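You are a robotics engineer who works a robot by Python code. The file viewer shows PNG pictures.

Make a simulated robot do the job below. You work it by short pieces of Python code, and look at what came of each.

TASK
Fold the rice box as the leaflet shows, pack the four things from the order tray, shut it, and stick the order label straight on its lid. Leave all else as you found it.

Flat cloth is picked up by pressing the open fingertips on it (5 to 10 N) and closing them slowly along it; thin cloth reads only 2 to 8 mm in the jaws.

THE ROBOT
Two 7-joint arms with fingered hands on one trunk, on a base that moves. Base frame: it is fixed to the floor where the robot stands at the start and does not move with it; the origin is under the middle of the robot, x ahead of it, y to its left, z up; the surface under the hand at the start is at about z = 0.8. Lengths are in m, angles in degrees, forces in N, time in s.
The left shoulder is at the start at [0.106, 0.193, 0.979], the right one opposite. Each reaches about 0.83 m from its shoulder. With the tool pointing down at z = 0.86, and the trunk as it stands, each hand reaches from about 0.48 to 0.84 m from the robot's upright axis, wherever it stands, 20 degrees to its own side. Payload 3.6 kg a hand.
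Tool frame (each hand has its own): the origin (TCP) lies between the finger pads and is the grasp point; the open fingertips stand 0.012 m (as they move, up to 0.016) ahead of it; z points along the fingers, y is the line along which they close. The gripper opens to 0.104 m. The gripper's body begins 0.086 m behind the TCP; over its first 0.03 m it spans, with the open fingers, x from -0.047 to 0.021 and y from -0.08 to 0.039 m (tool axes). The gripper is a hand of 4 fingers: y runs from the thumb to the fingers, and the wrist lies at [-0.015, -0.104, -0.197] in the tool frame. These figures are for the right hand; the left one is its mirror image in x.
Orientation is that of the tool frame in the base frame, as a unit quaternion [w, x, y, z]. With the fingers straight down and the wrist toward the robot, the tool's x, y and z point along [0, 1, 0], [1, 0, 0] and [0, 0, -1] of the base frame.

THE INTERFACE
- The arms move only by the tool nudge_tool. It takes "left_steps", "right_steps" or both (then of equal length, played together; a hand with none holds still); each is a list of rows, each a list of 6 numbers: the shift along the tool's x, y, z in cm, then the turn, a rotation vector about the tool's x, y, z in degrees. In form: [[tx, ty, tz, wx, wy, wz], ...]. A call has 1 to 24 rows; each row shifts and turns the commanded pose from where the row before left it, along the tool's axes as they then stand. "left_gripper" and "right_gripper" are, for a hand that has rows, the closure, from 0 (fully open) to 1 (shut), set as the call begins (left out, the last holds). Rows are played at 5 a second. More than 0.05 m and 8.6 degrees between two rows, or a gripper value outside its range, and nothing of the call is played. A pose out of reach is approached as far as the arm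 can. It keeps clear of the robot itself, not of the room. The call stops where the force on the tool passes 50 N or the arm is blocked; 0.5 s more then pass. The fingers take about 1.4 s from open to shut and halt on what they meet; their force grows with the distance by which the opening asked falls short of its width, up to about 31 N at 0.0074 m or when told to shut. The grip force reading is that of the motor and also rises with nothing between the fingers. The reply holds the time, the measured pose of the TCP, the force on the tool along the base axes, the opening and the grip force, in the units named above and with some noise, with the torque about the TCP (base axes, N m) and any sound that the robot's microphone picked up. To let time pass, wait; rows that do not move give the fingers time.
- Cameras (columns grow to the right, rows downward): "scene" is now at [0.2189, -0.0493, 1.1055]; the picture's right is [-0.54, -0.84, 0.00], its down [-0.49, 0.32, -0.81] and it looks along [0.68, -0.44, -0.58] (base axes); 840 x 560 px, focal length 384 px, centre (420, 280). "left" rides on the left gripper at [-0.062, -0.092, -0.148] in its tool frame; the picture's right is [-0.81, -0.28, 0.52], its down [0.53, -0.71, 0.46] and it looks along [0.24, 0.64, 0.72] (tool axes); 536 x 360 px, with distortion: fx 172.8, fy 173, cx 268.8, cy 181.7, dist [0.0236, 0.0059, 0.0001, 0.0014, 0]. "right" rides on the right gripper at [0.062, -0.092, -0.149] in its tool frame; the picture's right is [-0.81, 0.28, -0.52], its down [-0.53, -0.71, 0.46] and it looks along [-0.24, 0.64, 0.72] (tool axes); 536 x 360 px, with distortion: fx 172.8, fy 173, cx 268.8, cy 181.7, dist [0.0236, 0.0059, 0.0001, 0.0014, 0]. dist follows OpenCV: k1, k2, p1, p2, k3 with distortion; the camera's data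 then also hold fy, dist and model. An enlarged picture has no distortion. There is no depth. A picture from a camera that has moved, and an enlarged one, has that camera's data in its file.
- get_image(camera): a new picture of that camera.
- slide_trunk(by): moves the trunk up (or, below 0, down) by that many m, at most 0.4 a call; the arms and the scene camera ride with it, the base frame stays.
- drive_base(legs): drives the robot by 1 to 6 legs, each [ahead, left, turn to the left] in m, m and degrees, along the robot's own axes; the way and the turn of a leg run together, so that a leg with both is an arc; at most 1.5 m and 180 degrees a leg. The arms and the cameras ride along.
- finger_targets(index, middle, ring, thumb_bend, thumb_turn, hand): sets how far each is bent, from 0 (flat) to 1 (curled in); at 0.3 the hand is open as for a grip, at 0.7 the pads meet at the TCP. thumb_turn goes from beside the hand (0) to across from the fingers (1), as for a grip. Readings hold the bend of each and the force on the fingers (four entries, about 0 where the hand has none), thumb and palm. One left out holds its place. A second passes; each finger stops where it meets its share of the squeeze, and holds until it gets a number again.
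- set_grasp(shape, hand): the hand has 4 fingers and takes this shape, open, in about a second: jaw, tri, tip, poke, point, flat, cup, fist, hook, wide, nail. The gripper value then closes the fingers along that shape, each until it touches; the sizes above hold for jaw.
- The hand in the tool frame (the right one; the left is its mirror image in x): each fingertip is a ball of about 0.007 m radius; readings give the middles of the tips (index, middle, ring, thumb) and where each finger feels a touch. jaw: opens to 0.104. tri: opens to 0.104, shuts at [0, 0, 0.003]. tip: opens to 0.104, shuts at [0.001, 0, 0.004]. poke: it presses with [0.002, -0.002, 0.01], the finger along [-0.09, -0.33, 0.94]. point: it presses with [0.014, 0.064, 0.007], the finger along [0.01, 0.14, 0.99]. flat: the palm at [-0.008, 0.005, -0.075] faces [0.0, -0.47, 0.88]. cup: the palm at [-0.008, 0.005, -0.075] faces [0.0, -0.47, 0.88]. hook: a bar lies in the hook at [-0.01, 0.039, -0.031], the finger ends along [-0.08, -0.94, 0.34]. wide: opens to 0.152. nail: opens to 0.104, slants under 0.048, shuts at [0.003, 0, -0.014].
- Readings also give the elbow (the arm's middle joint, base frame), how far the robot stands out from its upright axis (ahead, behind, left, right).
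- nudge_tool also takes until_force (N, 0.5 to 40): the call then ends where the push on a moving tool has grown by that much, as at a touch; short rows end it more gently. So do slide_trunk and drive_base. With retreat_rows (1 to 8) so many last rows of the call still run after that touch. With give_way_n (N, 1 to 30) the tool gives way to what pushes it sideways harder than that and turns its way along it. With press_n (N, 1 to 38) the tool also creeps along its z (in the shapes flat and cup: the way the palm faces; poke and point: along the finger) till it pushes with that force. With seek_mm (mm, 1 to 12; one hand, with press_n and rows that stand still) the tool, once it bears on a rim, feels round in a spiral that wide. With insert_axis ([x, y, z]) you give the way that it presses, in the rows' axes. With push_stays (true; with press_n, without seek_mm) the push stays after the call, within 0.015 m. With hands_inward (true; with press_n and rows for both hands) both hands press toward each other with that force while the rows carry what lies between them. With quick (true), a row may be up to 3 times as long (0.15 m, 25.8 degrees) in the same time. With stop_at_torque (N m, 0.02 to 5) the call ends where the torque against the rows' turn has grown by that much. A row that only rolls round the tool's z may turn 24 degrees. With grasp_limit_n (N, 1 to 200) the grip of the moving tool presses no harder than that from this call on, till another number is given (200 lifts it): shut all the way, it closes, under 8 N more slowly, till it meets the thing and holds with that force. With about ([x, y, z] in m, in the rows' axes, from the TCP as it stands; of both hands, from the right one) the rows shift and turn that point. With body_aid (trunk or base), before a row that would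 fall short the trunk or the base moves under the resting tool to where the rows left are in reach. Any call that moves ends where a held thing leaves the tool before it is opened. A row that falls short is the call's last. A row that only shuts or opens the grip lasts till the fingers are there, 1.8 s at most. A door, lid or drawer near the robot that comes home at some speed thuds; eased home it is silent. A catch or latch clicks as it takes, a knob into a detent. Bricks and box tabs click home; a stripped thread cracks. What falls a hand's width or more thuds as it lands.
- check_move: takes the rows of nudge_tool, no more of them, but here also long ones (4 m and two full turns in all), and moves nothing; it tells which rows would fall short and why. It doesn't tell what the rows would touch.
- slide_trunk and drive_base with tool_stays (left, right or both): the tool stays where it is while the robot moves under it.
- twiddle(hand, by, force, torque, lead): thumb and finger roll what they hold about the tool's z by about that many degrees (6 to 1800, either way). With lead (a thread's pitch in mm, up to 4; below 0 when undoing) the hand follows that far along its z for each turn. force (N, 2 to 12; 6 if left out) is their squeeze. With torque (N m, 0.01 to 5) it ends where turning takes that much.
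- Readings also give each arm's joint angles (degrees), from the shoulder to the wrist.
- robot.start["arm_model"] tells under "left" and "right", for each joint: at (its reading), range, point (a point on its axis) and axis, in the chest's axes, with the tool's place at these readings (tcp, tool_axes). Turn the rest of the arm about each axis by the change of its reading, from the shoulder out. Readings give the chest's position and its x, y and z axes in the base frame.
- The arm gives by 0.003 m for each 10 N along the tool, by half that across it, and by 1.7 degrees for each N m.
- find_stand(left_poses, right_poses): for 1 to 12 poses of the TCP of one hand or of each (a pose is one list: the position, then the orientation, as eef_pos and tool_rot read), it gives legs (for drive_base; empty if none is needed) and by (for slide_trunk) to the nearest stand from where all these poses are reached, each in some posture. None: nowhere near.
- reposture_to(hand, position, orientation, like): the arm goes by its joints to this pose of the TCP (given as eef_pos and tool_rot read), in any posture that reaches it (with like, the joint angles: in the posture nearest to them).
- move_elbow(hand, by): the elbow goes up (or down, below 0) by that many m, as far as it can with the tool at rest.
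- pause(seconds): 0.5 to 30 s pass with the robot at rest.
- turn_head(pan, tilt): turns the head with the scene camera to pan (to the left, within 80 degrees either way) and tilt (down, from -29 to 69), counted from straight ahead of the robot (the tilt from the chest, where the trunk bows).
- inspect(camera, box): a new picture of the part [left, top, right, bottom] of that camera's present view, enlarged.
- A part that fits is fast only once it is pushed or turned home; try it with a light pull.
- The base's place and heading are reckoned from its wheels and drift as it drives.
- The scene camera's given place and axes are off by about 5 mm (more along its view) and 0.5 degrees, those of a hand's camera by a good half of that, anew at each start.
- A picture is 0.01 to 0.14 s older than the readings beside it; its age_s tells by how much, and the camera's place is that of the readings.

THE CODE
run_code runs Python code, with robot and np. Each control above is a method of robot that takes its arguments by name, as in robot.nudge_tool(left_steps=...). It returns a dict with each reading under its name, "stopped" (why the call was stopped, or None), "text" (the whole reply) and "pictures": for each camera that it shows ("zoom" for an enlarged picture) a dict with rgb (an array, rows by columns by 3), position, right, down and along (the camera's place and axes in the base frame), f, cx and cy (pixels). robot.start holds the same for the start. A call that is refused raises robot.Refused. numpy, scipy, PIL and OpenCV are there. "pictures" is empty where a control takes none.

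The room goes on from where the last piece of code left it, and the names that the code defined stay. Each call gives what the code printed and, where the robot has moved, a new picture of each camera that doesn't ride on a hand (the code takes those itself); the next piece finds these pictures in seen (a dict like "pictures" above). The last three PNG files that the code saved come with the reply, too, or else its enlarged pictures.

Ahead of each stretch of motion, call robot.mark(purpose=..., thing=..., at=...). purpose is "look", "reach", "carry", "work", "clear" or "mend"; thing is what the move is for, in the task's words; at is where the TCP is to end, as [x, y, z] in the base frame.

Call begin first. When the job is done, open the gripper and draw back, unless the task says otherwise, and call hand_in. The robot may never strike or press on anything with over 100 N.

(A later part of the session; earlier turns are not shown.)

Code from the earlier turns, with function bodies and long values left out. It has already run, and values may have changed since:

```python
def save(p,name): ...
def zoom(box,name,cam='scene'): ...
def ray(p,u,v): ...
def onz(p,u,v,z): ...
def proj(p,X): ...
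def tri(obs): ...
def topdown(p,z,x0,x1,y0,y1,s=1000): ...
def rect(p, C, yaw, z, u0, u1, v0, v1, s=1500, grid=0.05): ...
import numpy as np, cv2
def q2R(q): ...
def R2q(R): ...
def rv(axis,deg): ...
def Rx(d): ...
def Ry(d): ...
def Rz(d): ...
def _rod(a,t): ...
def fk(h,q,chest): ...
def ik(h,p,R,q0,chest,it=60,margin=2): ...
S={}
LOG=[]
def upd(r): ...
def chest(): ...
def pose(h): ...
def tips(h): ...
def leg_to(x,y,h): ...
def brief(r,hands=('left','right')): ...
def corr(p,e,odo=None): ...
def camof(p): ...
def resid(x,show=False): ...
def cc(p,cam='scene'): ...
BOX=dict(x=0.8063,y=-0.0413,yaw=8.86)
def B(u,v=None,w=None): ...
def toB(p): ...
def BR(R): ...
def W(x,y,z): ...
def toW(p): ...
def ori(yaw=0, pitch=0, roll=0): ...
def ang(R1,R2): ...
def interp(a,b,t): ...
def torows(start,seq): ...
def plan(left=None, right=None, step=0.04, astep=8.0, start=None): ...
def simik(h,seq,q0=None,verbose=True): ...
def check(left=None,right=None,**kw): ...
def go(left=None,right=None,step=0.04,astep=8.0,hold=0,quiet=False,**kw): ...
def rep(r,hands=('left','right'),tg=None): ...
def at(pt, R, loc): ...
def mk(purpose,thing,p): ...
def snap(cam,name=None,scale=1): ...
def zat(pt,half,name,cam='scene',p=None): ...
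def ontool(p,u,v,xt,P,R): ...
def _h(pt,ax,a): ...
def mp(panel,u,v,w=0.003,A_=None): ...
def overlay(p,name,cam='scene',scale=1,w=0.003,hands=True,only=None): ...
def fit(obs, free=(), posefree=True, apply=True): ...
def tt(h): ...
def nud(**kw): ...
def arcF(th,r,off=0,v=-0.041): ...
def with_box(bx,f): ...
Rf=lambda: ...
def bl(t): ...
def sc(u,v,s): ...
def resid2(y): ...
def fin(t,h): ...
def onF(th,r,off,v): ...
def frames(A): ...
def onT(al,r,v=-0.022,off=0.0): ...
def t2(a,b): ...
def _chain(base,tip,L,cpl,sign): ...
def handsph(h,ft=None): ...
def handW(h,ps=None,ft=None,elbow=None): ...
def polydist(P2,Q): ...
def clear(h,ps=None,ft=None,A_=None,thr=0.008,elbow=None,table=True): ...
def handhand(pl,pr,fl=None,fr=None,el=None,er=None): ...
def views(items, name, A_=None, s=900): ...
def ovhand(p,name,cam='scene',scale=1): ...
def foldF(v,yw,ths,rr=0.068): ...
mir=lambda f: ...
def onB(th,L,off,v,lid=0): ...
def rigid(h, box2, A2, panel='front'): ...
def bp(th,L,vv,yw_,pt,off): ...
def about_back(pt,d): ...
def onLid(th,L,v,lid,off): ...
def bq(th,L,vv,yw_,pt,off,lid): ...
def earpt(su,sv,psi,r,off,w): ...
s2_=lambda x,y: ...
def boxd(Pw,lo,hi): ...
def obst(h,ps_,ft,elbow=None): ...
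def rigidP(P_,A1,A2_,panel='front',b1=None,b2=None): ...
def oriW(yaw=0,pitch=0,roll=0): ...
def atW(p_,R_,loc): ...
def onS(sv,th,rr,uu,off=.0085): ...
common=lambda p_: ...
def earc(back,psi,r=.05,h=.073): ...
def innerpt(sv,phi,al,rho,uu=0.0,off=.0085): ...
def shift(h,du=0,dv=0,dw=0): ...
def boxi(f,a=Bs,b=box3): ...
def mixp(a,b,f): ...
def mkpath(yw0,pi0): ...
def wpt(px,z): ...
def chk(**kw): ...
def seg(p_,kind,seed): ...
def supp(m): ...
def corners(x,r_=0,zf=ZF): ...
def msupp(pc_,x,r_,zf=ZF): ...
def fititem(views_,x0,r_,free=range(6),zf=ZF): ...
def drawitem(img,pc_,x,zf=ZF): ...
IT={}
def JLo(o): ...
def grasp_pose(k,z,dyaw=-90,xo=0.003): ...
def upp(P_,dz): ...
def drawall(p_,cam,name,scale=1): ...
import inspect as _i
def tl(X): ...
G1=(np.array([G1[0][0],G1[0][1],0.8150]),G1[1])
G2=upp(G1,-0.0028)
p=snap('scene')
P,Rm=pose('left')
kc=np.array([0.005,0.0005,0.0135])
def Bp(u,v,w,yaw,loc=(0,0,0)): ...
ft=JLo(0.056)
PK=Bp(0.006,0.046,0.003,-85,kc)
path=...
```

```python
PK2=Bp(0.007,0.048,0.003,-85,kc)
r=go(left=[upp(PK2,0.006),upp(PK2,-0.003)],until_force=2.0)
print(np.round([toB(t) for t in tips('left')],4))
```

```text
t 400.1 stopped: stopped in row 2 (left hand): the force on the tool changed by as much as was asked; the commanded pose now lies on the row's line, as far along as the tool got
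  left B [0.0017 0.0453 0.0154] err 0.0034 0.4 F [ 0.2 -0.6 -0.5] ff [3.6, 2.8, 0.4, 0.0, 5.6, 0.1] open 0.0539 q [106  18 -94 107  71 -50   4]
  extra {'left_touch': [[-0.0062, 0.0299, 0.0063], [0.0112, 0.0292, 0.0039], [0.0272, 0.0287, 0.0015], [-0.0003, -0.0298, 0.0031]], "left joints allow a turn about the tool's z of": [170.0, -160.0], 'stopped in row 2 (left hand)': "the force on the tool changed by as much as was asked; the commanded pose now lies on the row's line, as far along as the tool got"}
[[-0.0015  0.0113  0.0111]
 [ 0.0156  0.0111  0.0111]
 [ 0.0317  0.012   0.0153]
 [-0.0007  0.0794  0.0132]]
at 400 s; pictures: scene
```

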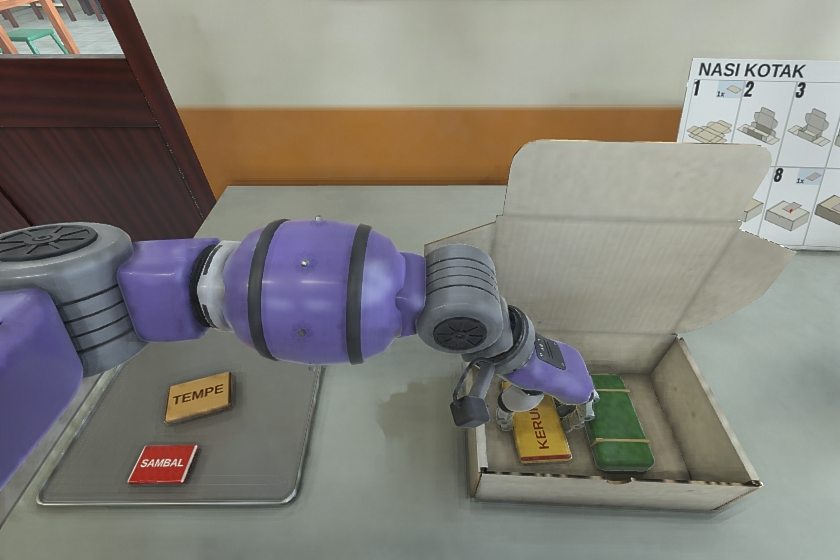

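```python
for r_ in LOG[-6:]:
    print(r_['time'],r_.get('left_bend'),r_.get('left_opening'),r_.get('left_finger_force'))
P,Rm=pose('left')
GT=grasp_pose('tempe',0.815,dyaw=-90,xo=0.003); print(toB(GT[0]), np.degrees(np.arctan2(GT[1][1,1],GT[1][0,1]))-BOX['yaw'])
HT=Bp(toB(GT[0])[0],toB(GT[0])[1],0.10,-25)
path=[upp((P,Rm),0.02),Bp(-0.004,0.05,0.10,-85),Bp(-0.01,0.12,0.118,-78),Bp(0.0,0.28,0.118,-55),HT]
for q in path: print(np.round(toB(q[0]),3),clear('left',q,JLo(0.07)))
chk(left=path)
```

```text
390.2 [0.38, 0.38, 0.38, 0.37, 0.99] 0.0847 0.1
391.5 [0.43, 0.43, 0.43, 0.42, 0.99] 0.0716 0.1
392.4 [0.47, 0.46, 0.43, 0.46, 1.0] 0.0607 8.9
393.2 [0.48, 0.49, 0.49, 0.5, 1.0] 0.0546 6.3
397.7 [0.48, 0.49, 0.49, 0.5, 1.0] 0.0543 5.6
400.1 [0.49, 0.49, 0.49, 0.5, 1.0] 0.0539 6.5
[0.0185 0.4513 0.015 ] 19.981668798535875
Traceback (most recent call last):
  File "code181", line 7, in <module>
    for q in path: print(np.round(toB(q[0]),3),clear('left',q,JLo(0.07)))
                                               ~~~~~^^^^^^^^^^^^^^^^^^^^
  File "code50", line 3, in frames
    T=_frames0(A); G=_h([.079,0,HT],[0,1,0],A.get('tilt',0))@_h([0,0,HT],[1,0,0],A.get('rollb',0)); G[2,3]+=A.get('dz',0)/1000
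ValueError: setting an array element with a sequence. The requested array has an inhomogeneous shape after 1 dimensions. The detected shape was (3,) + inhomogeneous part.
at 400 s; pictures: none, as the robot has not moved
```

```python
HT=0.0015
import types,dis
used=set()
def gl(co):
    for ins in dis.get_instructions(co):
        if ins.opname=='LOAD_GLOBAL': used.add(ins.argval)
    for c in co.co_consts:
        if isinstance(c,types.CodeType): gl(c)
for n_,f_ in list(globals().items()):
    if isinstance(f_,types.FunctionType) and f_.__globals__ is globals(): gl(f_.__code__)
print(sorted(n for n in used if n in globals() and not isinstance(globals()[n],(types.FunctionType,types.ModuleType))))
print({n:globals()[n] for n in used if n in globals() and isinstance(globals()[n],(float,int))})
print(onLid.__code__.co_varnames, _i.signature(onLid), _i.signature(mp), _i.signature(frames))
HOV=Bp(toB(GT[0])[0],toB(GT[0])[1],0.10,-25)
P,Rm=pose('left')
path=[upp((P,Rm),0.02),Bp(-0.004,0.05,0.10,-85),Bp(-0.01,0.12,0.118,-78),Bp(0.0,0.28,0.118,-55),HOV]
for q in path: print(np.round(toB(q[0]),3),clear('left',q,JLo(0.07)))
chk(left=path)
```

```text
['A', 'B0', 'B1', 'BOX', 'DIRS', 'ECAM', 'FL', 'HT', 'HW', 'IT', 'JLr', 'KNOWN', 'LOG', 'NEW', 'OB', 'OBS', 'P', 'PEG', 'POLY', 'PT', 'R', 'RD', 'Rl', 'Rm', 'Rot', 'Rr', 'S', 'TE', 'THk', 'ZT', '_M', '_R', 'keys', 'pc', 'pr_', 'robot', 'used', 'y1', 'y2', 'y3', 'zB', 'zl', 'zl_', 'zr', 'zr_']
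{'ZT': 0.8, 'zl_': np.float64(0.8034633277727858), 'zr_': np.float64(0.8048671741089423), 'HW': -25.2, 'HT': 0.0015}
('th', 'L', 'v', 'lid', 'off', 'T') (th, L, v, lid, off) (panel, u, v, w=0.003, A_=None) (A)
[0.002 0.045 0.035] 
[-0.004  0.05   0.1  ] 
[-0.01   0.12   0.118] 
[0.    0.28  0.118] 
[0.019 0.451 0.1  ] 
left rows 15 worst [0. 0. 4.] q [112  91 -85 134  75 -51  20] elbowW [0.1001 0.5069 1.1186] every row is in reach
at 400 s; pictures: scene
```

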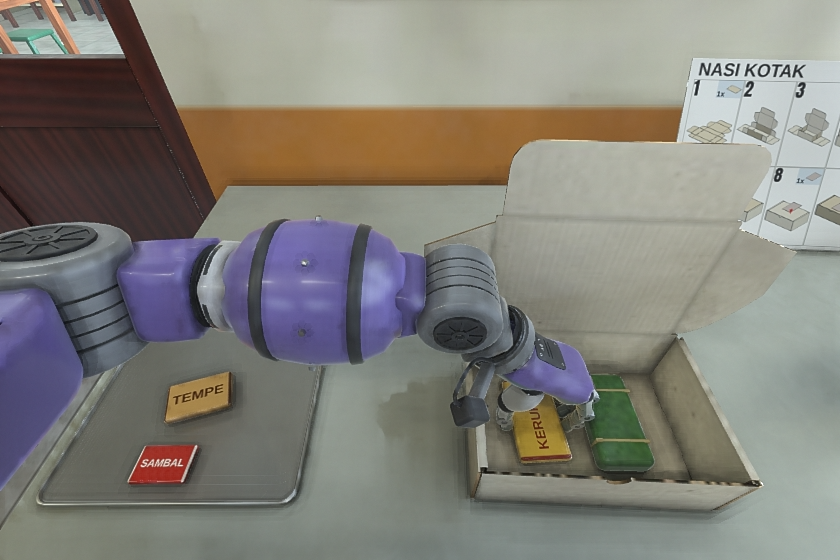

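```python
mk('clear','kerupuk',upp((P,Rm),0.09))
r=nud(left_steps=[[0,0,-0.1,0,0,0],[0,0,0,0,0,0]],left_gripper=0.35)
print(S['left_opening'],S['left_finger forces'])
if S['left_opening']>0.062:
    HOV=Bp(0.02,0.43,0.095,-35)
    path=[upp((P,Rm),0.02),Bp(-0.004,0.05,0.10,-85),Bp(-0.01,0.12,0.118,-78),Bp(0.0,0.28,0.118,-55),HOV]
    mk('reach','tempe',GT)
    r=go(left=path)
```

```text
t 401.6 stopped: None
  left B [0.0017 0.0457 0.0156]  F [ 0.6  1.3 -0.4] ff [0.0, 0.7, 0.0, 0.0, 0.0, 0.0] open 0.0706 q [106  18 -94 108  71 -50   4]
  extra {'left_touch': [None, [0.01, 0.0624, -0.014], None, None], "left joints allow a turn about the tool's z of": [170.0, -160.0]}
0.0706 [0.0, 0.7, 0.0, 0.0, 0.0, 0.0]
t 405.0 stopped: None
  left B [0.0226 0.4284 0.0943] err 0.0031 0.5 F [1.  0.3 0.2] ff [0.0, 0.0, 0.0, 0.1, 0.0, 0.0] open 0.0699 q [110  88 -84 131  81 -49   9]
  extra {"left joints allow a turn about the tool's z of": [200.0, -130.0]}
at 405 s; pictures: scene
```

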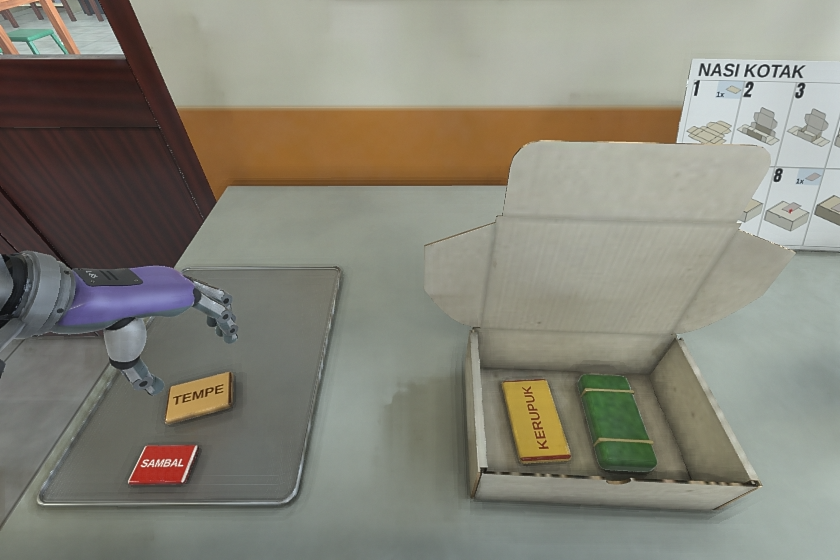

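```python
mk('reach','tempe',GT)
r=robot.drive_base(legs=[[-0.12,-0.22,0]],tool_stays='both'); LOG.append(r); print(r['stopped'])
r=robot.pause(seconds=0.5); rep(r); print(S['robot x, y, heading'])
p=snap('scene'); overlay(p,'ov.png','scene',2); l=snap('left','l.png',2)
```

```text
None
t 411.4 stopped: None
  left B [0.0235 0.4303 0.0932]  F [-0.6  0.   0. ] ff [0.0, 0.1, 0.1, 0.0, 0.0, 0.1] open 0.0699 q [107  75 -78  69 115 -62 -51]
  right B [-0.0424 -0.29    0.1306]  F [ 0.5  1.  -0.5] ff [0.1, 0.1, 0.0, 0.1, 0.0, 0.0] open 0.0989 q [104  75 -70 110 113 -68 -45]
  extra {'left_mean force': [0.24, -0.03, 0.41], 'right_mean force': [-0.07, 0.06, 0.09]}
[0.2229, 0.2115, -25.3]
at 411 s; pictures: scene, ov.png, l.png
```

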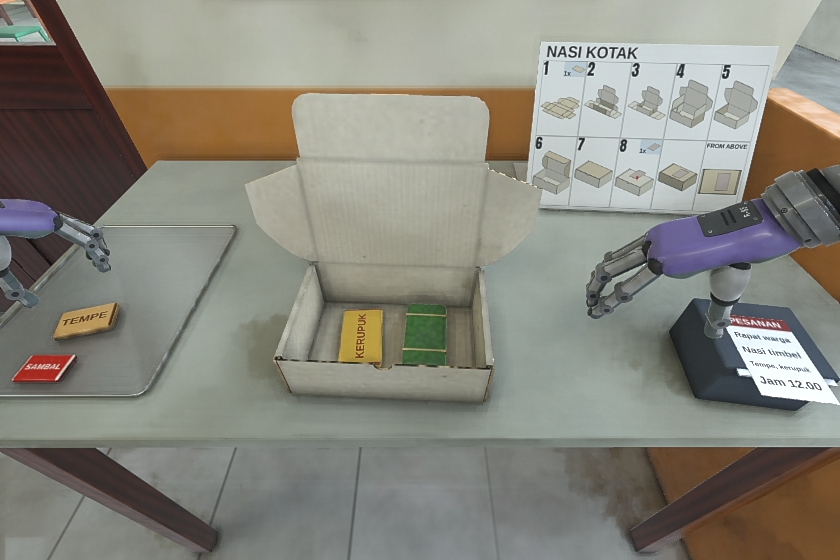

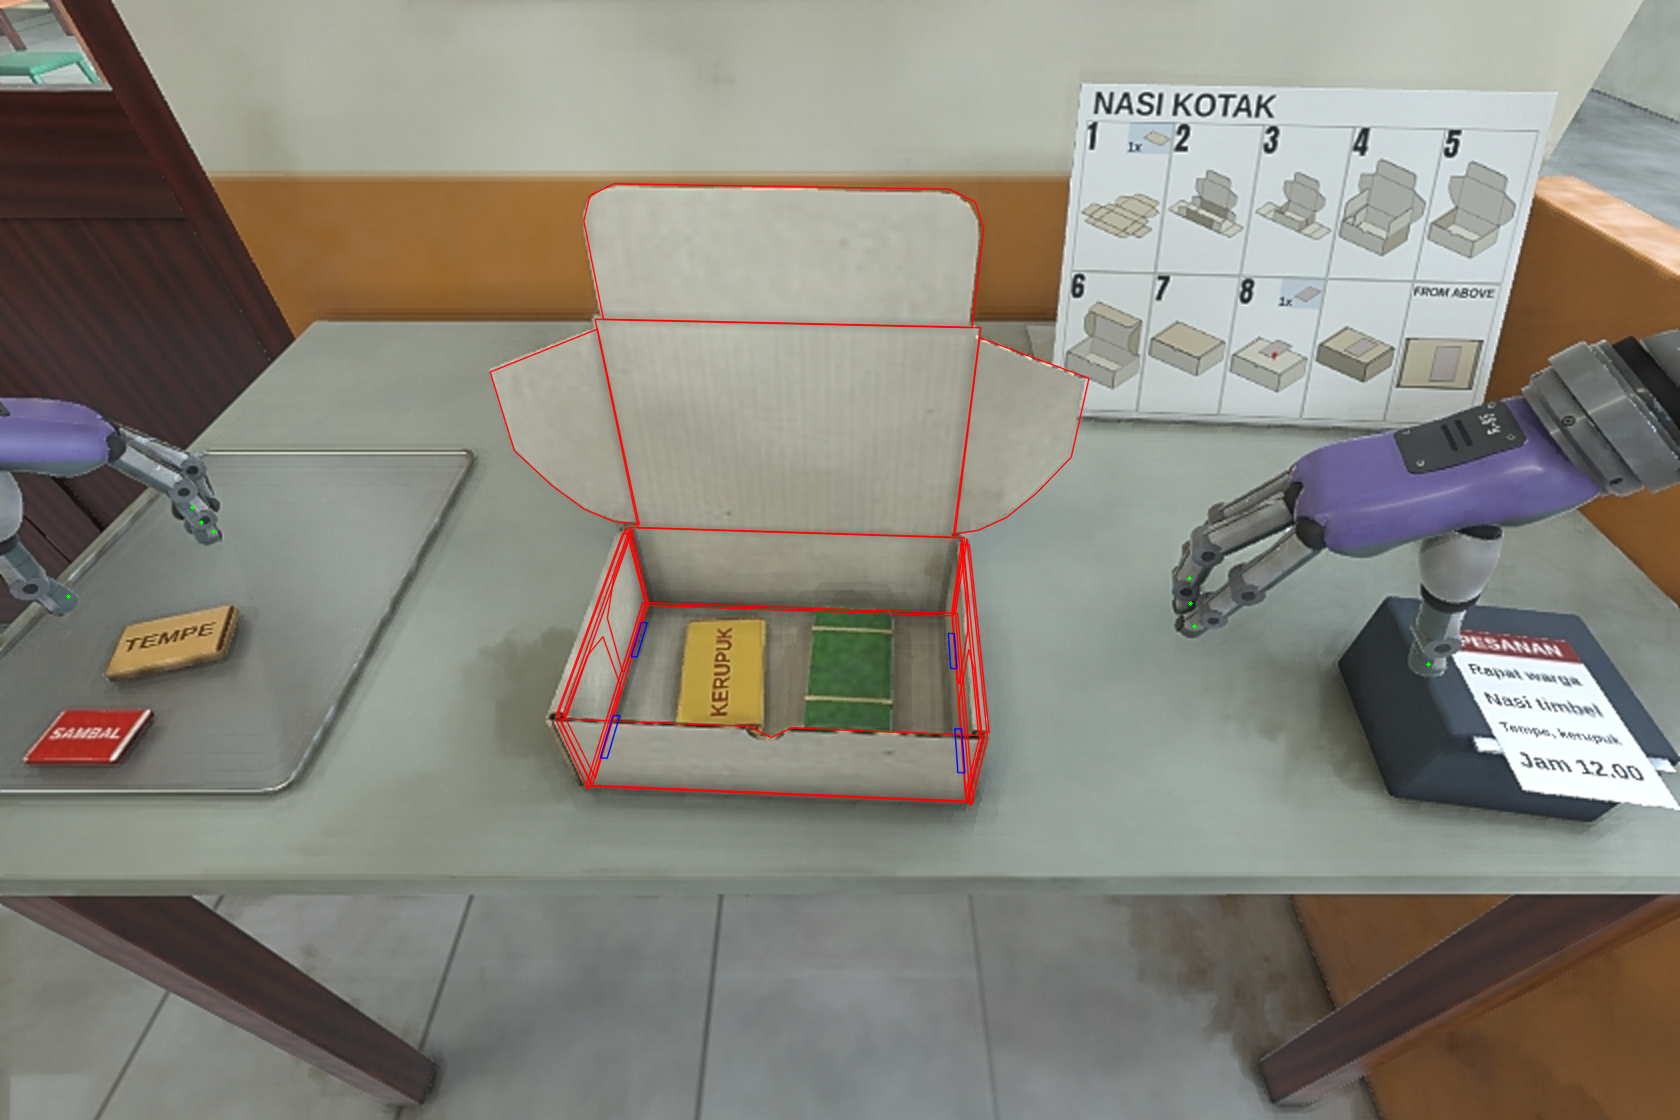

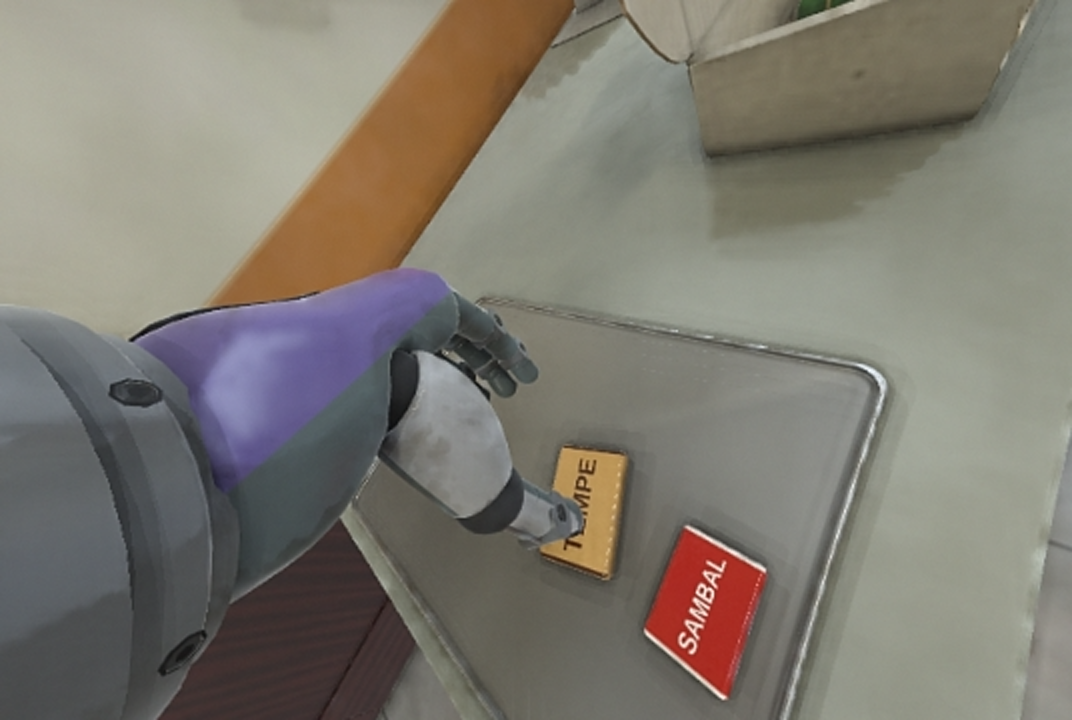

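```python
from PIL import Image, ImageDraw
def showitems(pc_,name,ks=('tempe','sambal'),sc=1):
    im=Image.fromarray(np.asarray(pc_['rgb']).astype(np.uint8)); 
    if sc!=1: im=im.resize((im.width*sc,im.height*sc),Image.LANCZOS)
    d=ImageDraw.Draw(im)
    for k in ks:
        x=IT[k]
        for zz,col in ((0.8025,(0,255,255)),(0.8025+x[5],(0,255,0))):
            pts=[np.array([x[0],x[1],zz])+Rz(x[2])@np.array([a*x[3]/2,b*x[4]/2,0]) for a,b in((1,1),(1,-1),(-1,-1),(-1,1),(1,1))]
            d.line([tuple((np.array(proj(pc_,q))+0.5)*sc-0.5) for q in pts],fill=col,width=1)
    im.save(name)
z1=zoom([0,290,150,390],'z1.png'); z2=zoom([250,210,400,360],'z2.png','left')
z1c=cc(z1,'scene'); z2c=cc(z2,'left')
showitems(z1c,'z1.png'); showitems(z2c,'z2.png',sc=2)
```

```text
at 411 s; pictures: z1.png, z2.png
```

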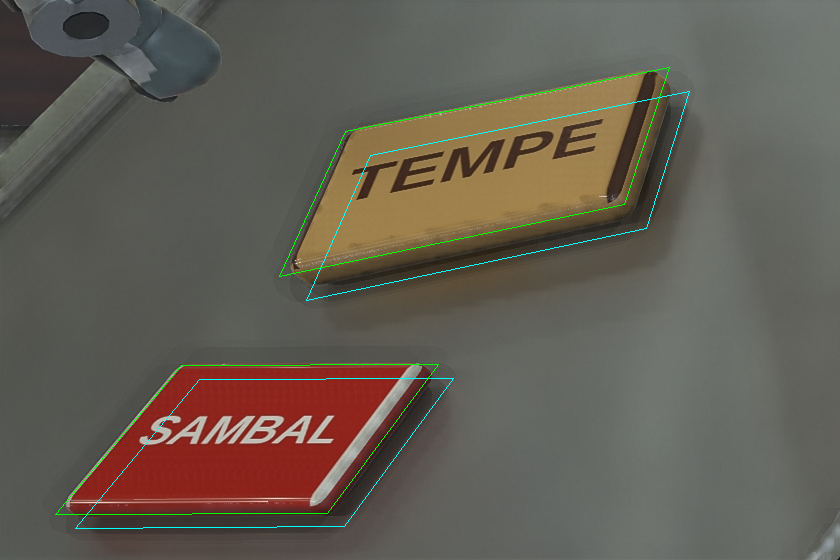

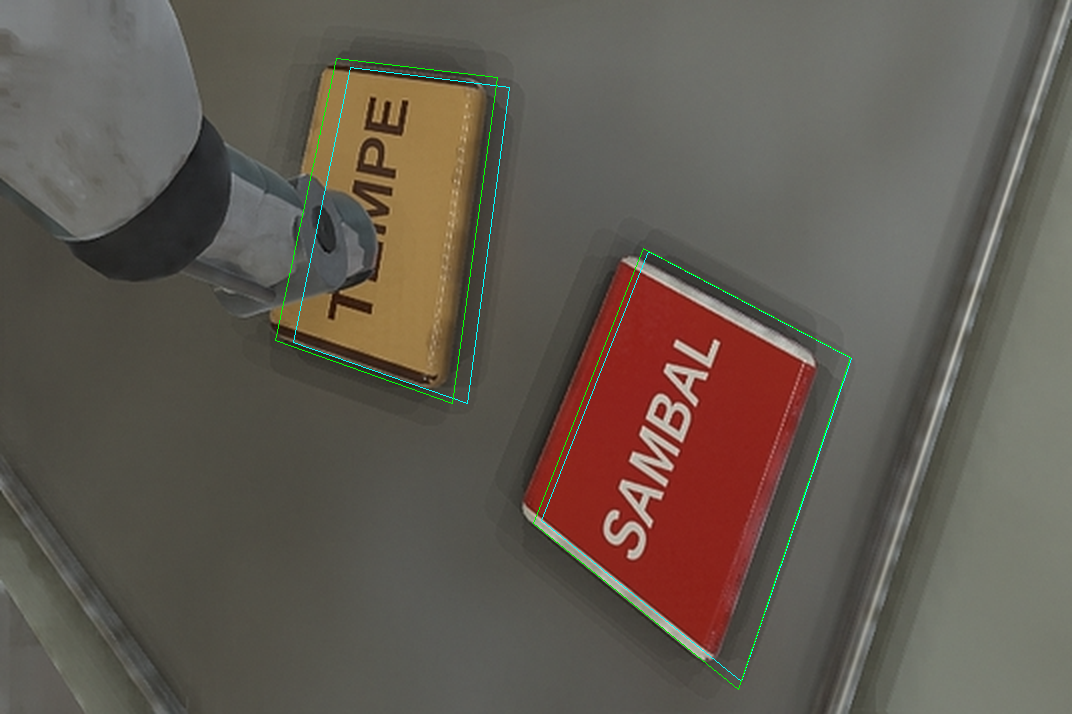

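```python
def rect(pc_,pts,z,sc=1):
    Q=np.array([onz(pc_,(u+.5)/sc-.5,(v+.5)/sc-.5,z) for u,v in pts]); c=Q.mean(0)
    e1=(Q[0]-Q[3]+Q[1]-Q[2])/2; e2=(Q[1]-Q[0]+Q[2]-Q[3])/2
    return np.round(c,4),np.round(np.linalg.norm(e1),4),np.round(np.degrees(np.arctan2(e1[1],e1[0])),1),np.round(np.linalg.norm(e2),4),np.round(np.degrees(np.arctan2(e2[1],e2[0])),1)
print('sambal L',rect(z2c,[(624,255),(817,356),(711,662),(521,512)],0.8065,2))
print('sambal S',rect(z1c,[(430,365),(322,511),(62,510),(183,366)],0.8070))
print('tempe L',rect(z2c,[(326,64),(488,84),(442,389),(268,329)],0.8105,2))
print('tempe S',rect(z1c,[(666,70),(622,205),(288,272),(347,131)],0.8115))
print(IT['sambal'],IT['tempe'])
for a,b in zip([(624,255),(817,356),(711,662),(521,512)],[(430,365),(322,511),(62,510),(183,366)]):
    print(tri([(z2c,a[0]/2,a[1]/2),(z1c,b[0],b[1])]))
```

```text
sambal L (array([0.8534, 0.4667, 0.8065]), np.float64(0.0591), np.float64(-114.1), np.float64(0.0392), np.float64(156.7))
sambal S (array([0.851 , 0.4686, 0.807 ]), np.float64(0.0603), np.float64(-114.5), np.float64(0.0398), np.float64(156.1))
tempe L (array([0.9211, 0.4261, 0.8105]), np.float64(0.0732), np.float64(-97.3), np.float64(0.0504), np.float64(173.0))
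tempe S (array([0.9185, 0.4273, 0.8115]), np.float64(0.0754), np.float64(-97.9), np.float64(0.049), np.float64(173.7))
[ 0.8488  0.4671 65.8423  0.0623  0.0407  0.006 ] [ 0.9173  0.4268 82.8803  0.0768  0.0497  0.0101]
(array([0.8585, 0.4329, 0.8063]), [0.0011, 0.0011])
(array([0.8222, 0.4488, 0.806 ]), [0.0016, 0.0016])
(array([0.8464, 0.5028, 0.8068]), [0.0016, 0.0016])
(array([0.8821, 0.4869, 0.8073]), [0.0013, 0.0013])
at 411 s; pictures: none, as the robot has not moved
```

```python
IT['tempe'][:3]=[0.9205,0.4264,82.8]; IT['sambal'][:]=[0.853,0.467,66.0,0.060,0.040,0.005]
GT=grasp_pose('tempe',0.8145,dyaw=-90,xo=0.003)
path=[upp(GT,0.035),upp(GT,0.012)]
chk(left=path+[GT])
mk('reach','tempe',GT)
r=go(left=path,left_gripper=0.35,hold=1)
P,Rm=pose('left')
z2=zoom([200,150,350,300],'z2.png','left'); z2c=cc(z2,'left'); showitems(z2c,'z2.png',sc=2)
print(tips('left'))
```

```text
left rows 9 worst [0. 0. 6.] q [103  79 -89  89  62 -42  42] elbowW [0.1597 0.4892 1.0966] every row is in reach 
t 413.6 stopped: None
  left B [0.0198 0.4501 0.0287] err 0.0036 0.1 F [0.4 0.5 0.1] ff [0.0, 0.1, 0.0, 0.0, 0.1, 0.1] open 0.0699 q [100  80 -83  90  63 -45  40]
  extra {"left joints allow a turn about the tool's z of": [80.0, -130.0]}
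[[0.9577 0.4117 0.8247]
 [0.96   0.4271 0.8251]
 [0.9632 0.4441 0.8286]
 [0.8759 0.4274 0.8263]]
at 414 s; pictures: scene, z2.png
```

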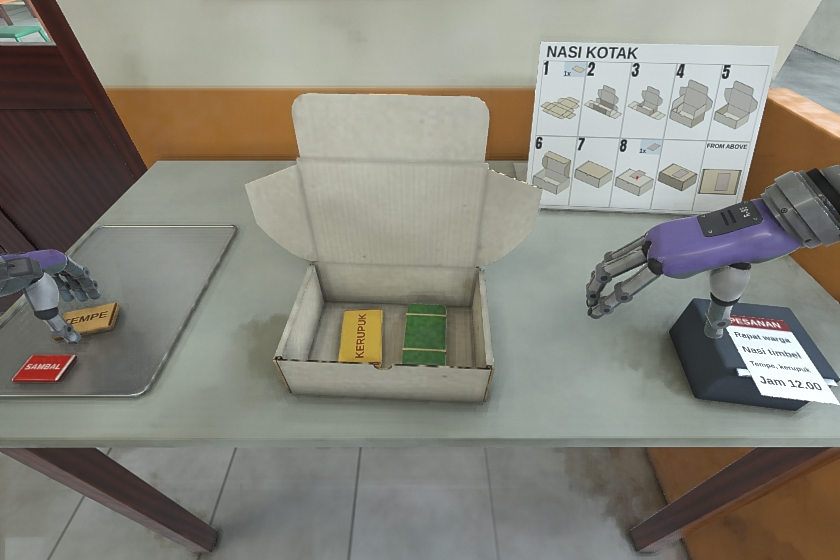

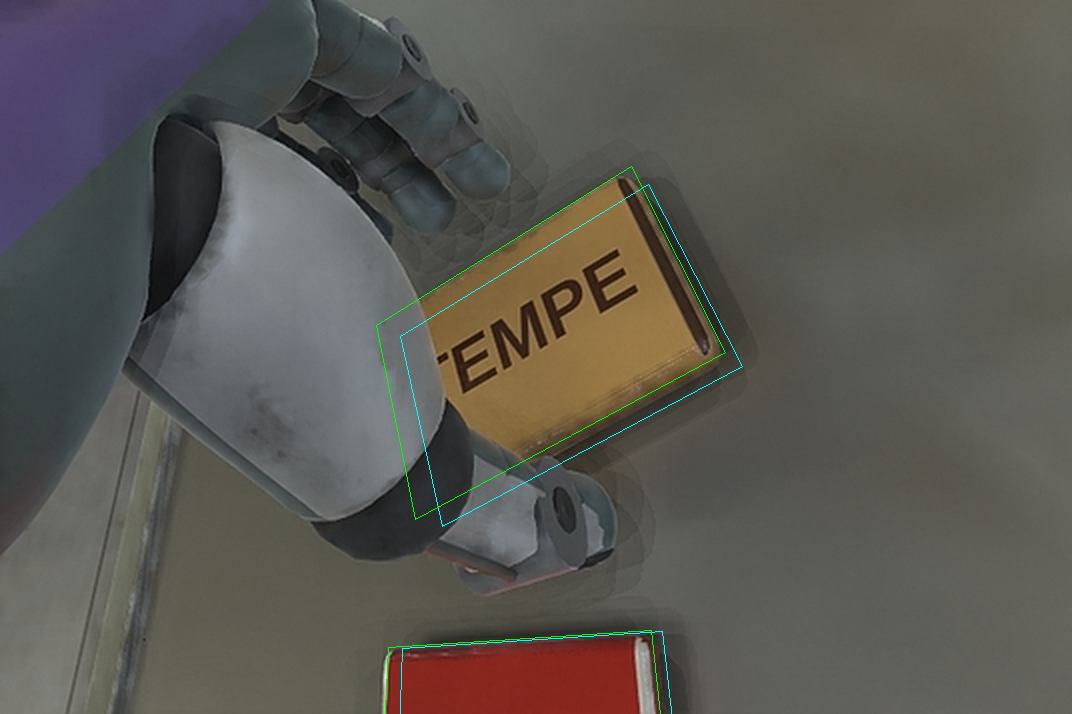

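```python
Gt=(GT[0]+np.array([0.001,0,0]),GT[1])
r=go(left=[upp(Gt,0.002),upp(Gt,-0.002)],until_force=1.5)
print(tips('left'),S['left_bend'])
r=nud(left_steps=[[0]*6]*3,left_gripper=0.7,grasp_limit_n=7)
print(tips('left'),S['left_opening'],S['left_finger forces'],S['left_finger_force'],S.get('left_touch'))
z2=zoom([200,150,350,300],'z2.png','left'); z2c=cc(z2,'left'); showitems(z2c,'z2.png',sc=2)
```

```text
t 414.9 stopped: stopped in row 2 (left hand): the force on the tool changed by as much as was asked; the commanded pose now lies on the row's line, as far along as the tool got
  left B [0.0238 0.456  0.016 ] err 0.0049 0.1 F [-0.6  1.4  0.2] ff [0.0, 0.1, 0.0, 0.1, 0.1, 0.0] open 0.0699 q [ 99  79 -84  88  62 -43  40]
  extra {"left joints allow a turn about the tool's z of": [80.0, -130.0], 'stopped in row 2 (left hand)': "the force on the tool changed by as much as was asked; the commanded pose now lies on the row's line, as far along as the tool got"}
[[0.964  0.4151 0.812 ]
 [0.9659 0.4319 0.8119]
 [0.9695 0.4475 0.816 ]
 [0.8822 0.4308 0.8135]] [0.44, 0.44, 0.44, 0.43, 0.99]
t 416.4 stopped: None
  left B [0.024  0.4561 0.0162]  F [-0.4 -0.   1.2] ff [4.1, 2.9, 0.8, 0.0, 6.8, 0.0] open 0.0437 q [ 99  79 -84  88  62 -43  40]
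  extra {'left_mean force': [0.17, -0.04, 0.53], 'left_touch': [[-0.0068, 0.0235, 0.005], [0.0099, 0.0221, 0.0058], [0.0267, 0.0207, 0.0006], [-0.0002, -0.0277, 0.0026]], 'right_mean force': [-0.14, 0.1, -0.2], "left joints allow a turn about the tool's z of": [80.0, -130.0]}
[[0.9512 0.416  0.812 ]
 [0.952  0.4336 0.8124]
 [0.9544 0.4497 0.8162]
 [0.8908 0.4283 0.8134]] 0.0437 [4.1, 2.9, 0.8, 0.0, 6.8, 0.0] 7.4 [[-0.0068, 0.0235, 0.005], [0.0099, 0.0221, 0.0058], [0.0267, 0.0207, 0.0006], [-0.0002, -0.0277, 0.0026]]
at 416 s; pictures: scene, z2.png
```

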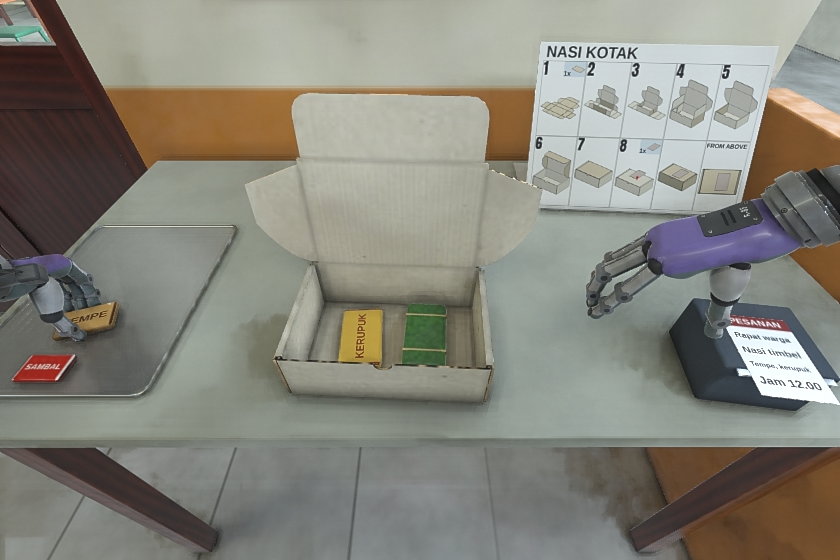

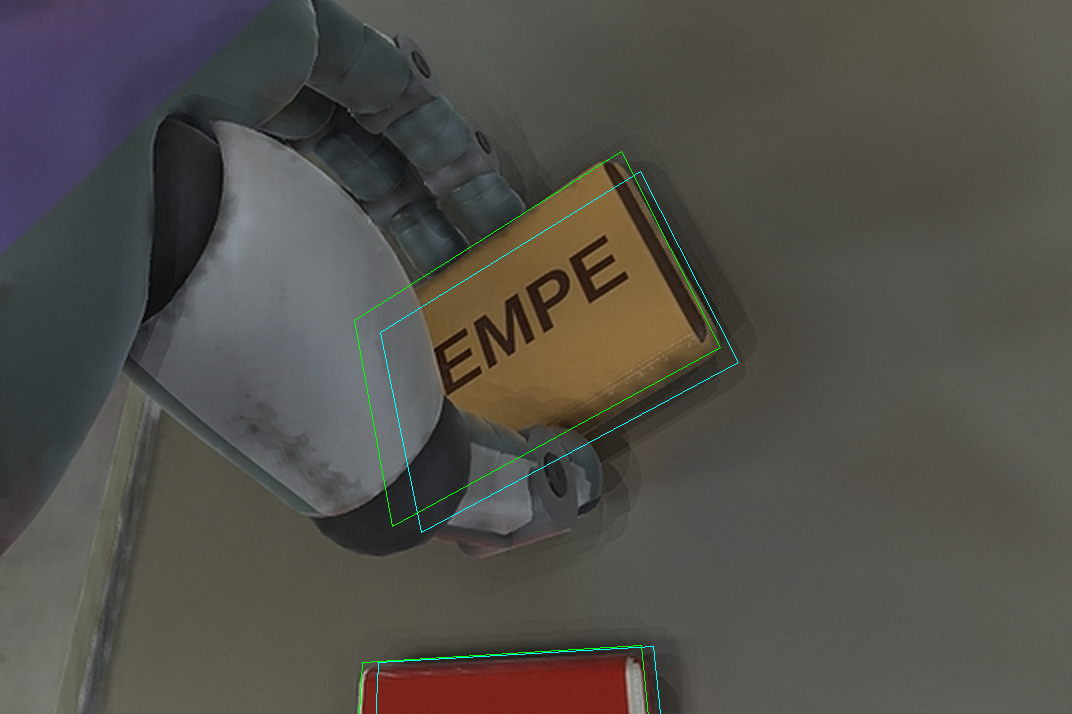

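```python
P,Rm=pose('left')
tc=Rm.T@(np.array([IT['tempe'][0],IT['tempe'][1],0.8025])-P); print(tc)
p=snap('scene'); pc_=cc(p)
for q in [(686,620),(765,620),(678,718),(762,722)]: print(np.round(toB(onz(pc_,q[0]/2,q[1]/2,0.815)),3))
for q in [(815,612),(892,614),(806,697),(890,703)]: print('rice',np.round(toB(onz(pc_,q[0]/2,q[1]/2,0.828)),3))
PT_=Bp(0.004,0.046,0.015,2,tc)
path=[upp((P,Rm),0.008),upp((P,Rm),0.035),Bp(0.0,0.30,0.112,12),Bp(-0.008,0.12,0.115,4),Bp(0.0,0.055,0.10,2),upp(PT_,0.02)]
for q in path+[PT_]: print(np.round(toB(q[0]),3),clear('left',q,JLo(0.045)))
print(clear('left',PT_,JLo(0.064)))
chk(left=path+[PT_])
```

```text
[ 0.0004 -0.0036  0.0137]
[0.051 0.081 0.015]
[0.054 0.022 0.015]
[-0.034  0.07   0.015]
[-0.035  0.014  0.015]
rice [ 0.052 -0.016  0.028]
rice [ 0.053 -0.072  0.028]
rice [-0.023 -0.015  0.028]
rice [-0.025 -0.07   0.028]
[0.024 0.456 0.024] 
[0.024 0.456 0.051] 
[0.    0.3   0.112] 
[-0.008  0.12   0.115] 
[0.    0.055 0.1  ] 
[0.008 0.046 0.049] 
[0.008 0.046 0.029] 

left rows 17 worst [0. 0. 2.] q [102  41 -87 119  36 -81  81] elbowW [0.3173 0.3724 1.0412] every row is in reach
at 416 s; pictures: scene
```

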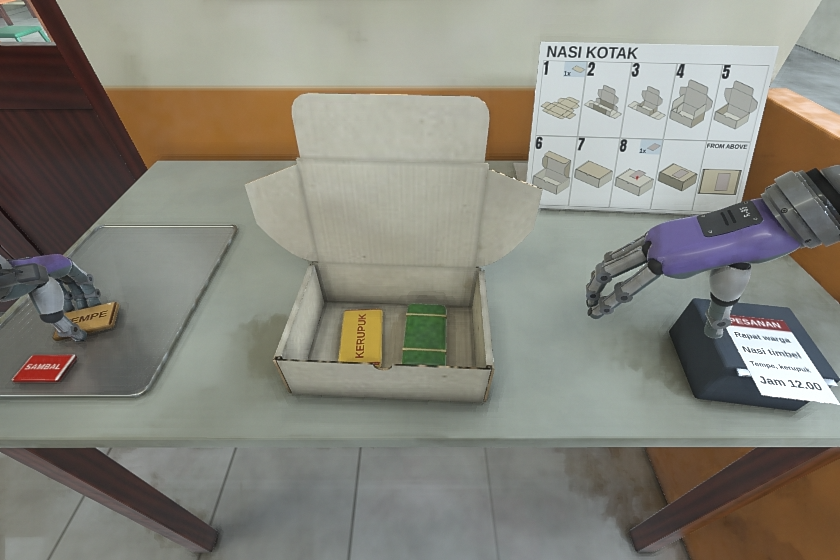

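```python
PT_=Bp(0.002,0.046,0.015,2,tc)
path[-1]=upp(PT_,0.012)
mk('carry','tempe',PT_)
r=go(left=path)
print(S['left_opening'],S['left_finger forces'])
if S['left_opening']>0.04 and S['stopped'] is None:
    r=go(left=[upp(PT_,-0.004)],until_force=2.0)
l=snap('left','l.png',2)
```

```text
t 420.1 stopped: None
  left B [0.005  0.0464 0.0404] err 0.0009 0.4 F [-1.   0.9 -0.3] ff [3.7, 2.5, 0.6, 0.1, 6.8, 0.0] open 0.0436 q [102  42 -85 120  38 -83  80]
  extra {'left_touch': [[-0.0062, 0.023, 0.0036], [0.0105, 0.0219, 0.0036], [0.0264, 0.0213, 0.001], [-0.0014, -0.0282, 0.0041]], "left joints allow a turn about the tool's z of": [230.0, -100.0]}
0.0436 [3.7, 2.5, 0.6, 0.1, 6.8, 0.0]
t 421.6 stopped: stopped in row 1 (left hand): the force on the tool changed by as much as was asked; the commanded pose now lies on the row's line, as far along as the tool got
  left B [0.0059 0.045  0.0267] err 0.0022 0.3 F [ 0.4 -0.  -0.4] ff [4.6, 2.6, 0.5, 0.1, 6.9, 0.0] open 0.0436 q [101  41 -87 119  36 -82  81]
  extra {'left_touch': [[-0.0075, 0.0245, 0.0063], [0.0111, 0.0218, 0.0035], [0.0269, 0.0207, 0.0007], [-0.0016, -0.0272, 0.003]], "left joints allow a turn about the tool's z of": [230.0, -100.0], 'stopped in row 1 (left hand)': "the force on the tool changed by as much as was asked; the commanded pose now lies on the row's line, as far along as the tool got"}
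at 422 s; pictures: scene, l.png
```

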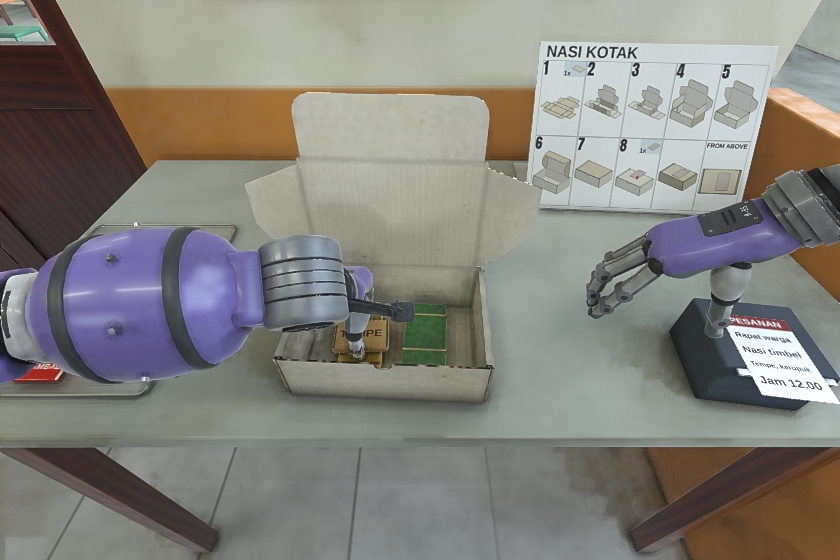

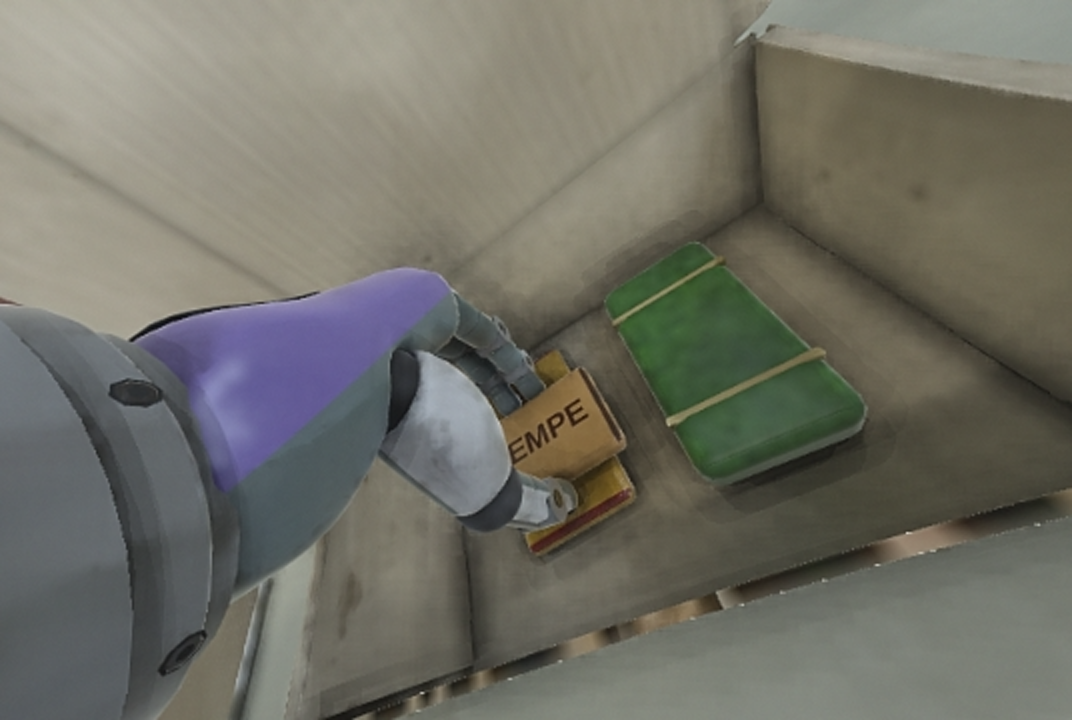

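```python
P,Rm=pose('left')
mk('clear','tempe',upp((P,Rm),0.08))
r=nud(left_steps=[[0,0,-0.1,0,0,0],[0,0,0,0,0,0]],left_gripper=0.42)
print(S['left_opening'],S['left_finger forces'])
GS=grasp_pose('sambal',0.812,dyaw=-90,xo=-0.002)
path=[upp((P,Rm),0.02),Bp(-0.004,0.05,0.10,2),Bp(-0.015,0.13,0.112,2),Bp(-0.04,0.30,0.10,3),upp(GS,0.05)]
for q in path: print(np.round(toB(q[0]),3),clear('left',q,JLo(0.062)))
if S['left_opening']>0.054:
    mk('reach','sambal',GS)
    r=go(left=path)
    r=robot.set_grasp(shape='nail',hand='left'); LOG.append(r); rep(r,['left'])
    print(S['left_fingertips'],S['left_bend'])
l=snap('left','l.png',2)
```

```text
t 422.4 stopped: None
  left B [0.0059 0.045  0.0267]  F [-0.4 -0.2 -0.1] ff [0.3, 0.0, 0.0, 0.0, 0.0, 0.0] open 0.0496 q [101  41 -87 119  36 -82  81]
  extra {"left joints allow a turn about the tool's z of": [230.0, -100.0]}
0.0496 [0.3, 0.0, 0.0, 0.0, 0.0, 0.0]
[0.006 0.045 0.047] 
[-0.004  0.05   0.1  ] 
[-0.015  0.13   0.112] 
[-0.04  0.3   0.1 ] 
[-0.058  0.463  0.062]
at 422 s; pictures: scene, l.png
```

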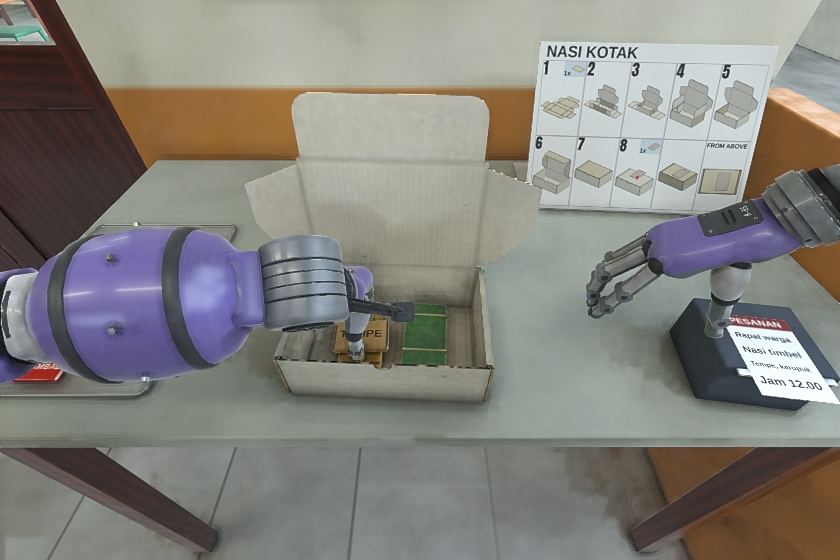

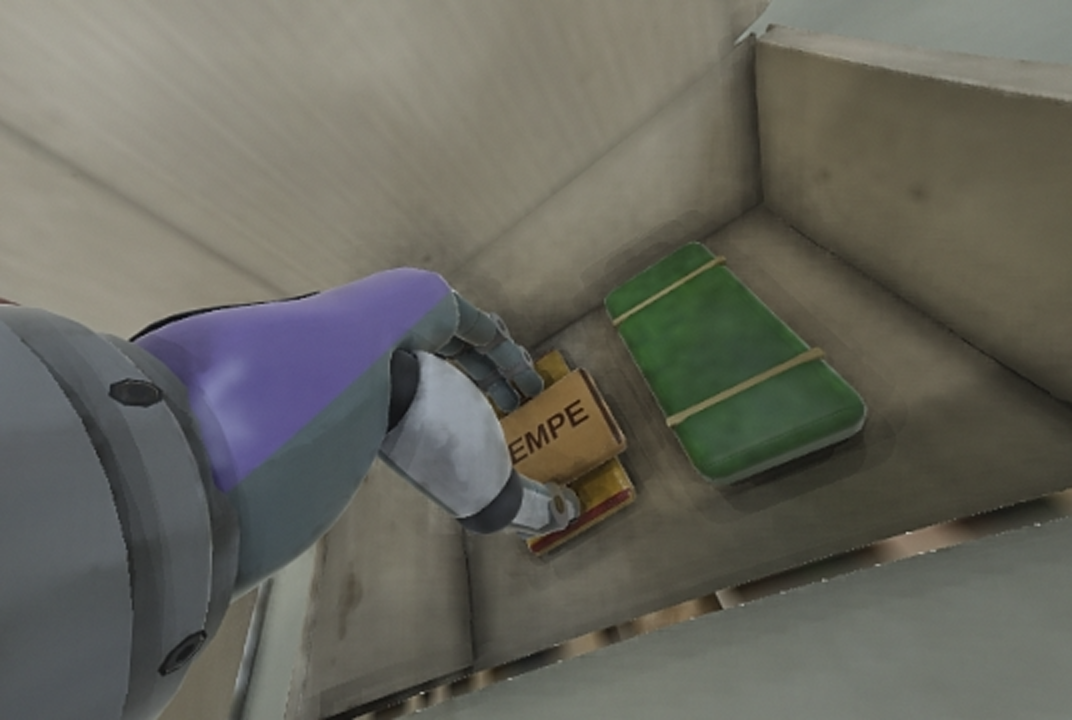

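```python
mk('reach','sambal',GS)
r=go(left=[upp((P,Rm),0.002),upp((P,Rm),0.008)]+path,left_gripper=0.38)
r=robot.set_grasp(shape='nail',hand='left'); LOG.append(r); rep(r,['left'])
print(S['left_fingertips'],S['left_bend'])
l=snap('left','l.png',2)
z2=zoom([200,150,380,330],'z2.png','left'); z2c=cc(z2,'left'); showitems(z2c,'z2.png',ks=['sambal'],sc=2)
```

```text
t 426.7 stopped: None
  left B [-0.0599  0.4648  0.0634] err 0.0031 0.7 F [-0.2  0.9 -0.2] ff [0.0, 0.1, 0.1, 0.1, 0.0, 0.0] open 0.0652 q [ 94  97 -77  99  88 -38   6]
  extra {"left joints allow a turn about the tool's z of": [120.0, -180.0]}
t 427.6 stopped: None
  left B [-0.0598  0.4646  0.0634]  F [ 1.  -0.6 -0.4] ff [0.0, 0.0, 0.1, 0.1, 0.0, 0.0] open 0.0975 q [ 94  97 -77  99  87 -38   6]
[[-0.0016, 0.0569, 0.0023], [0.0102, -0.0044, -0.0454], [0.0249, -0.0086, -0.0509], [-0.0012, -0.0582, 0.0016]] [0.31, 0.91, 0.92, 0.34, 1.0]
at 428 s; pictures: scene, l.png, z2.png
```

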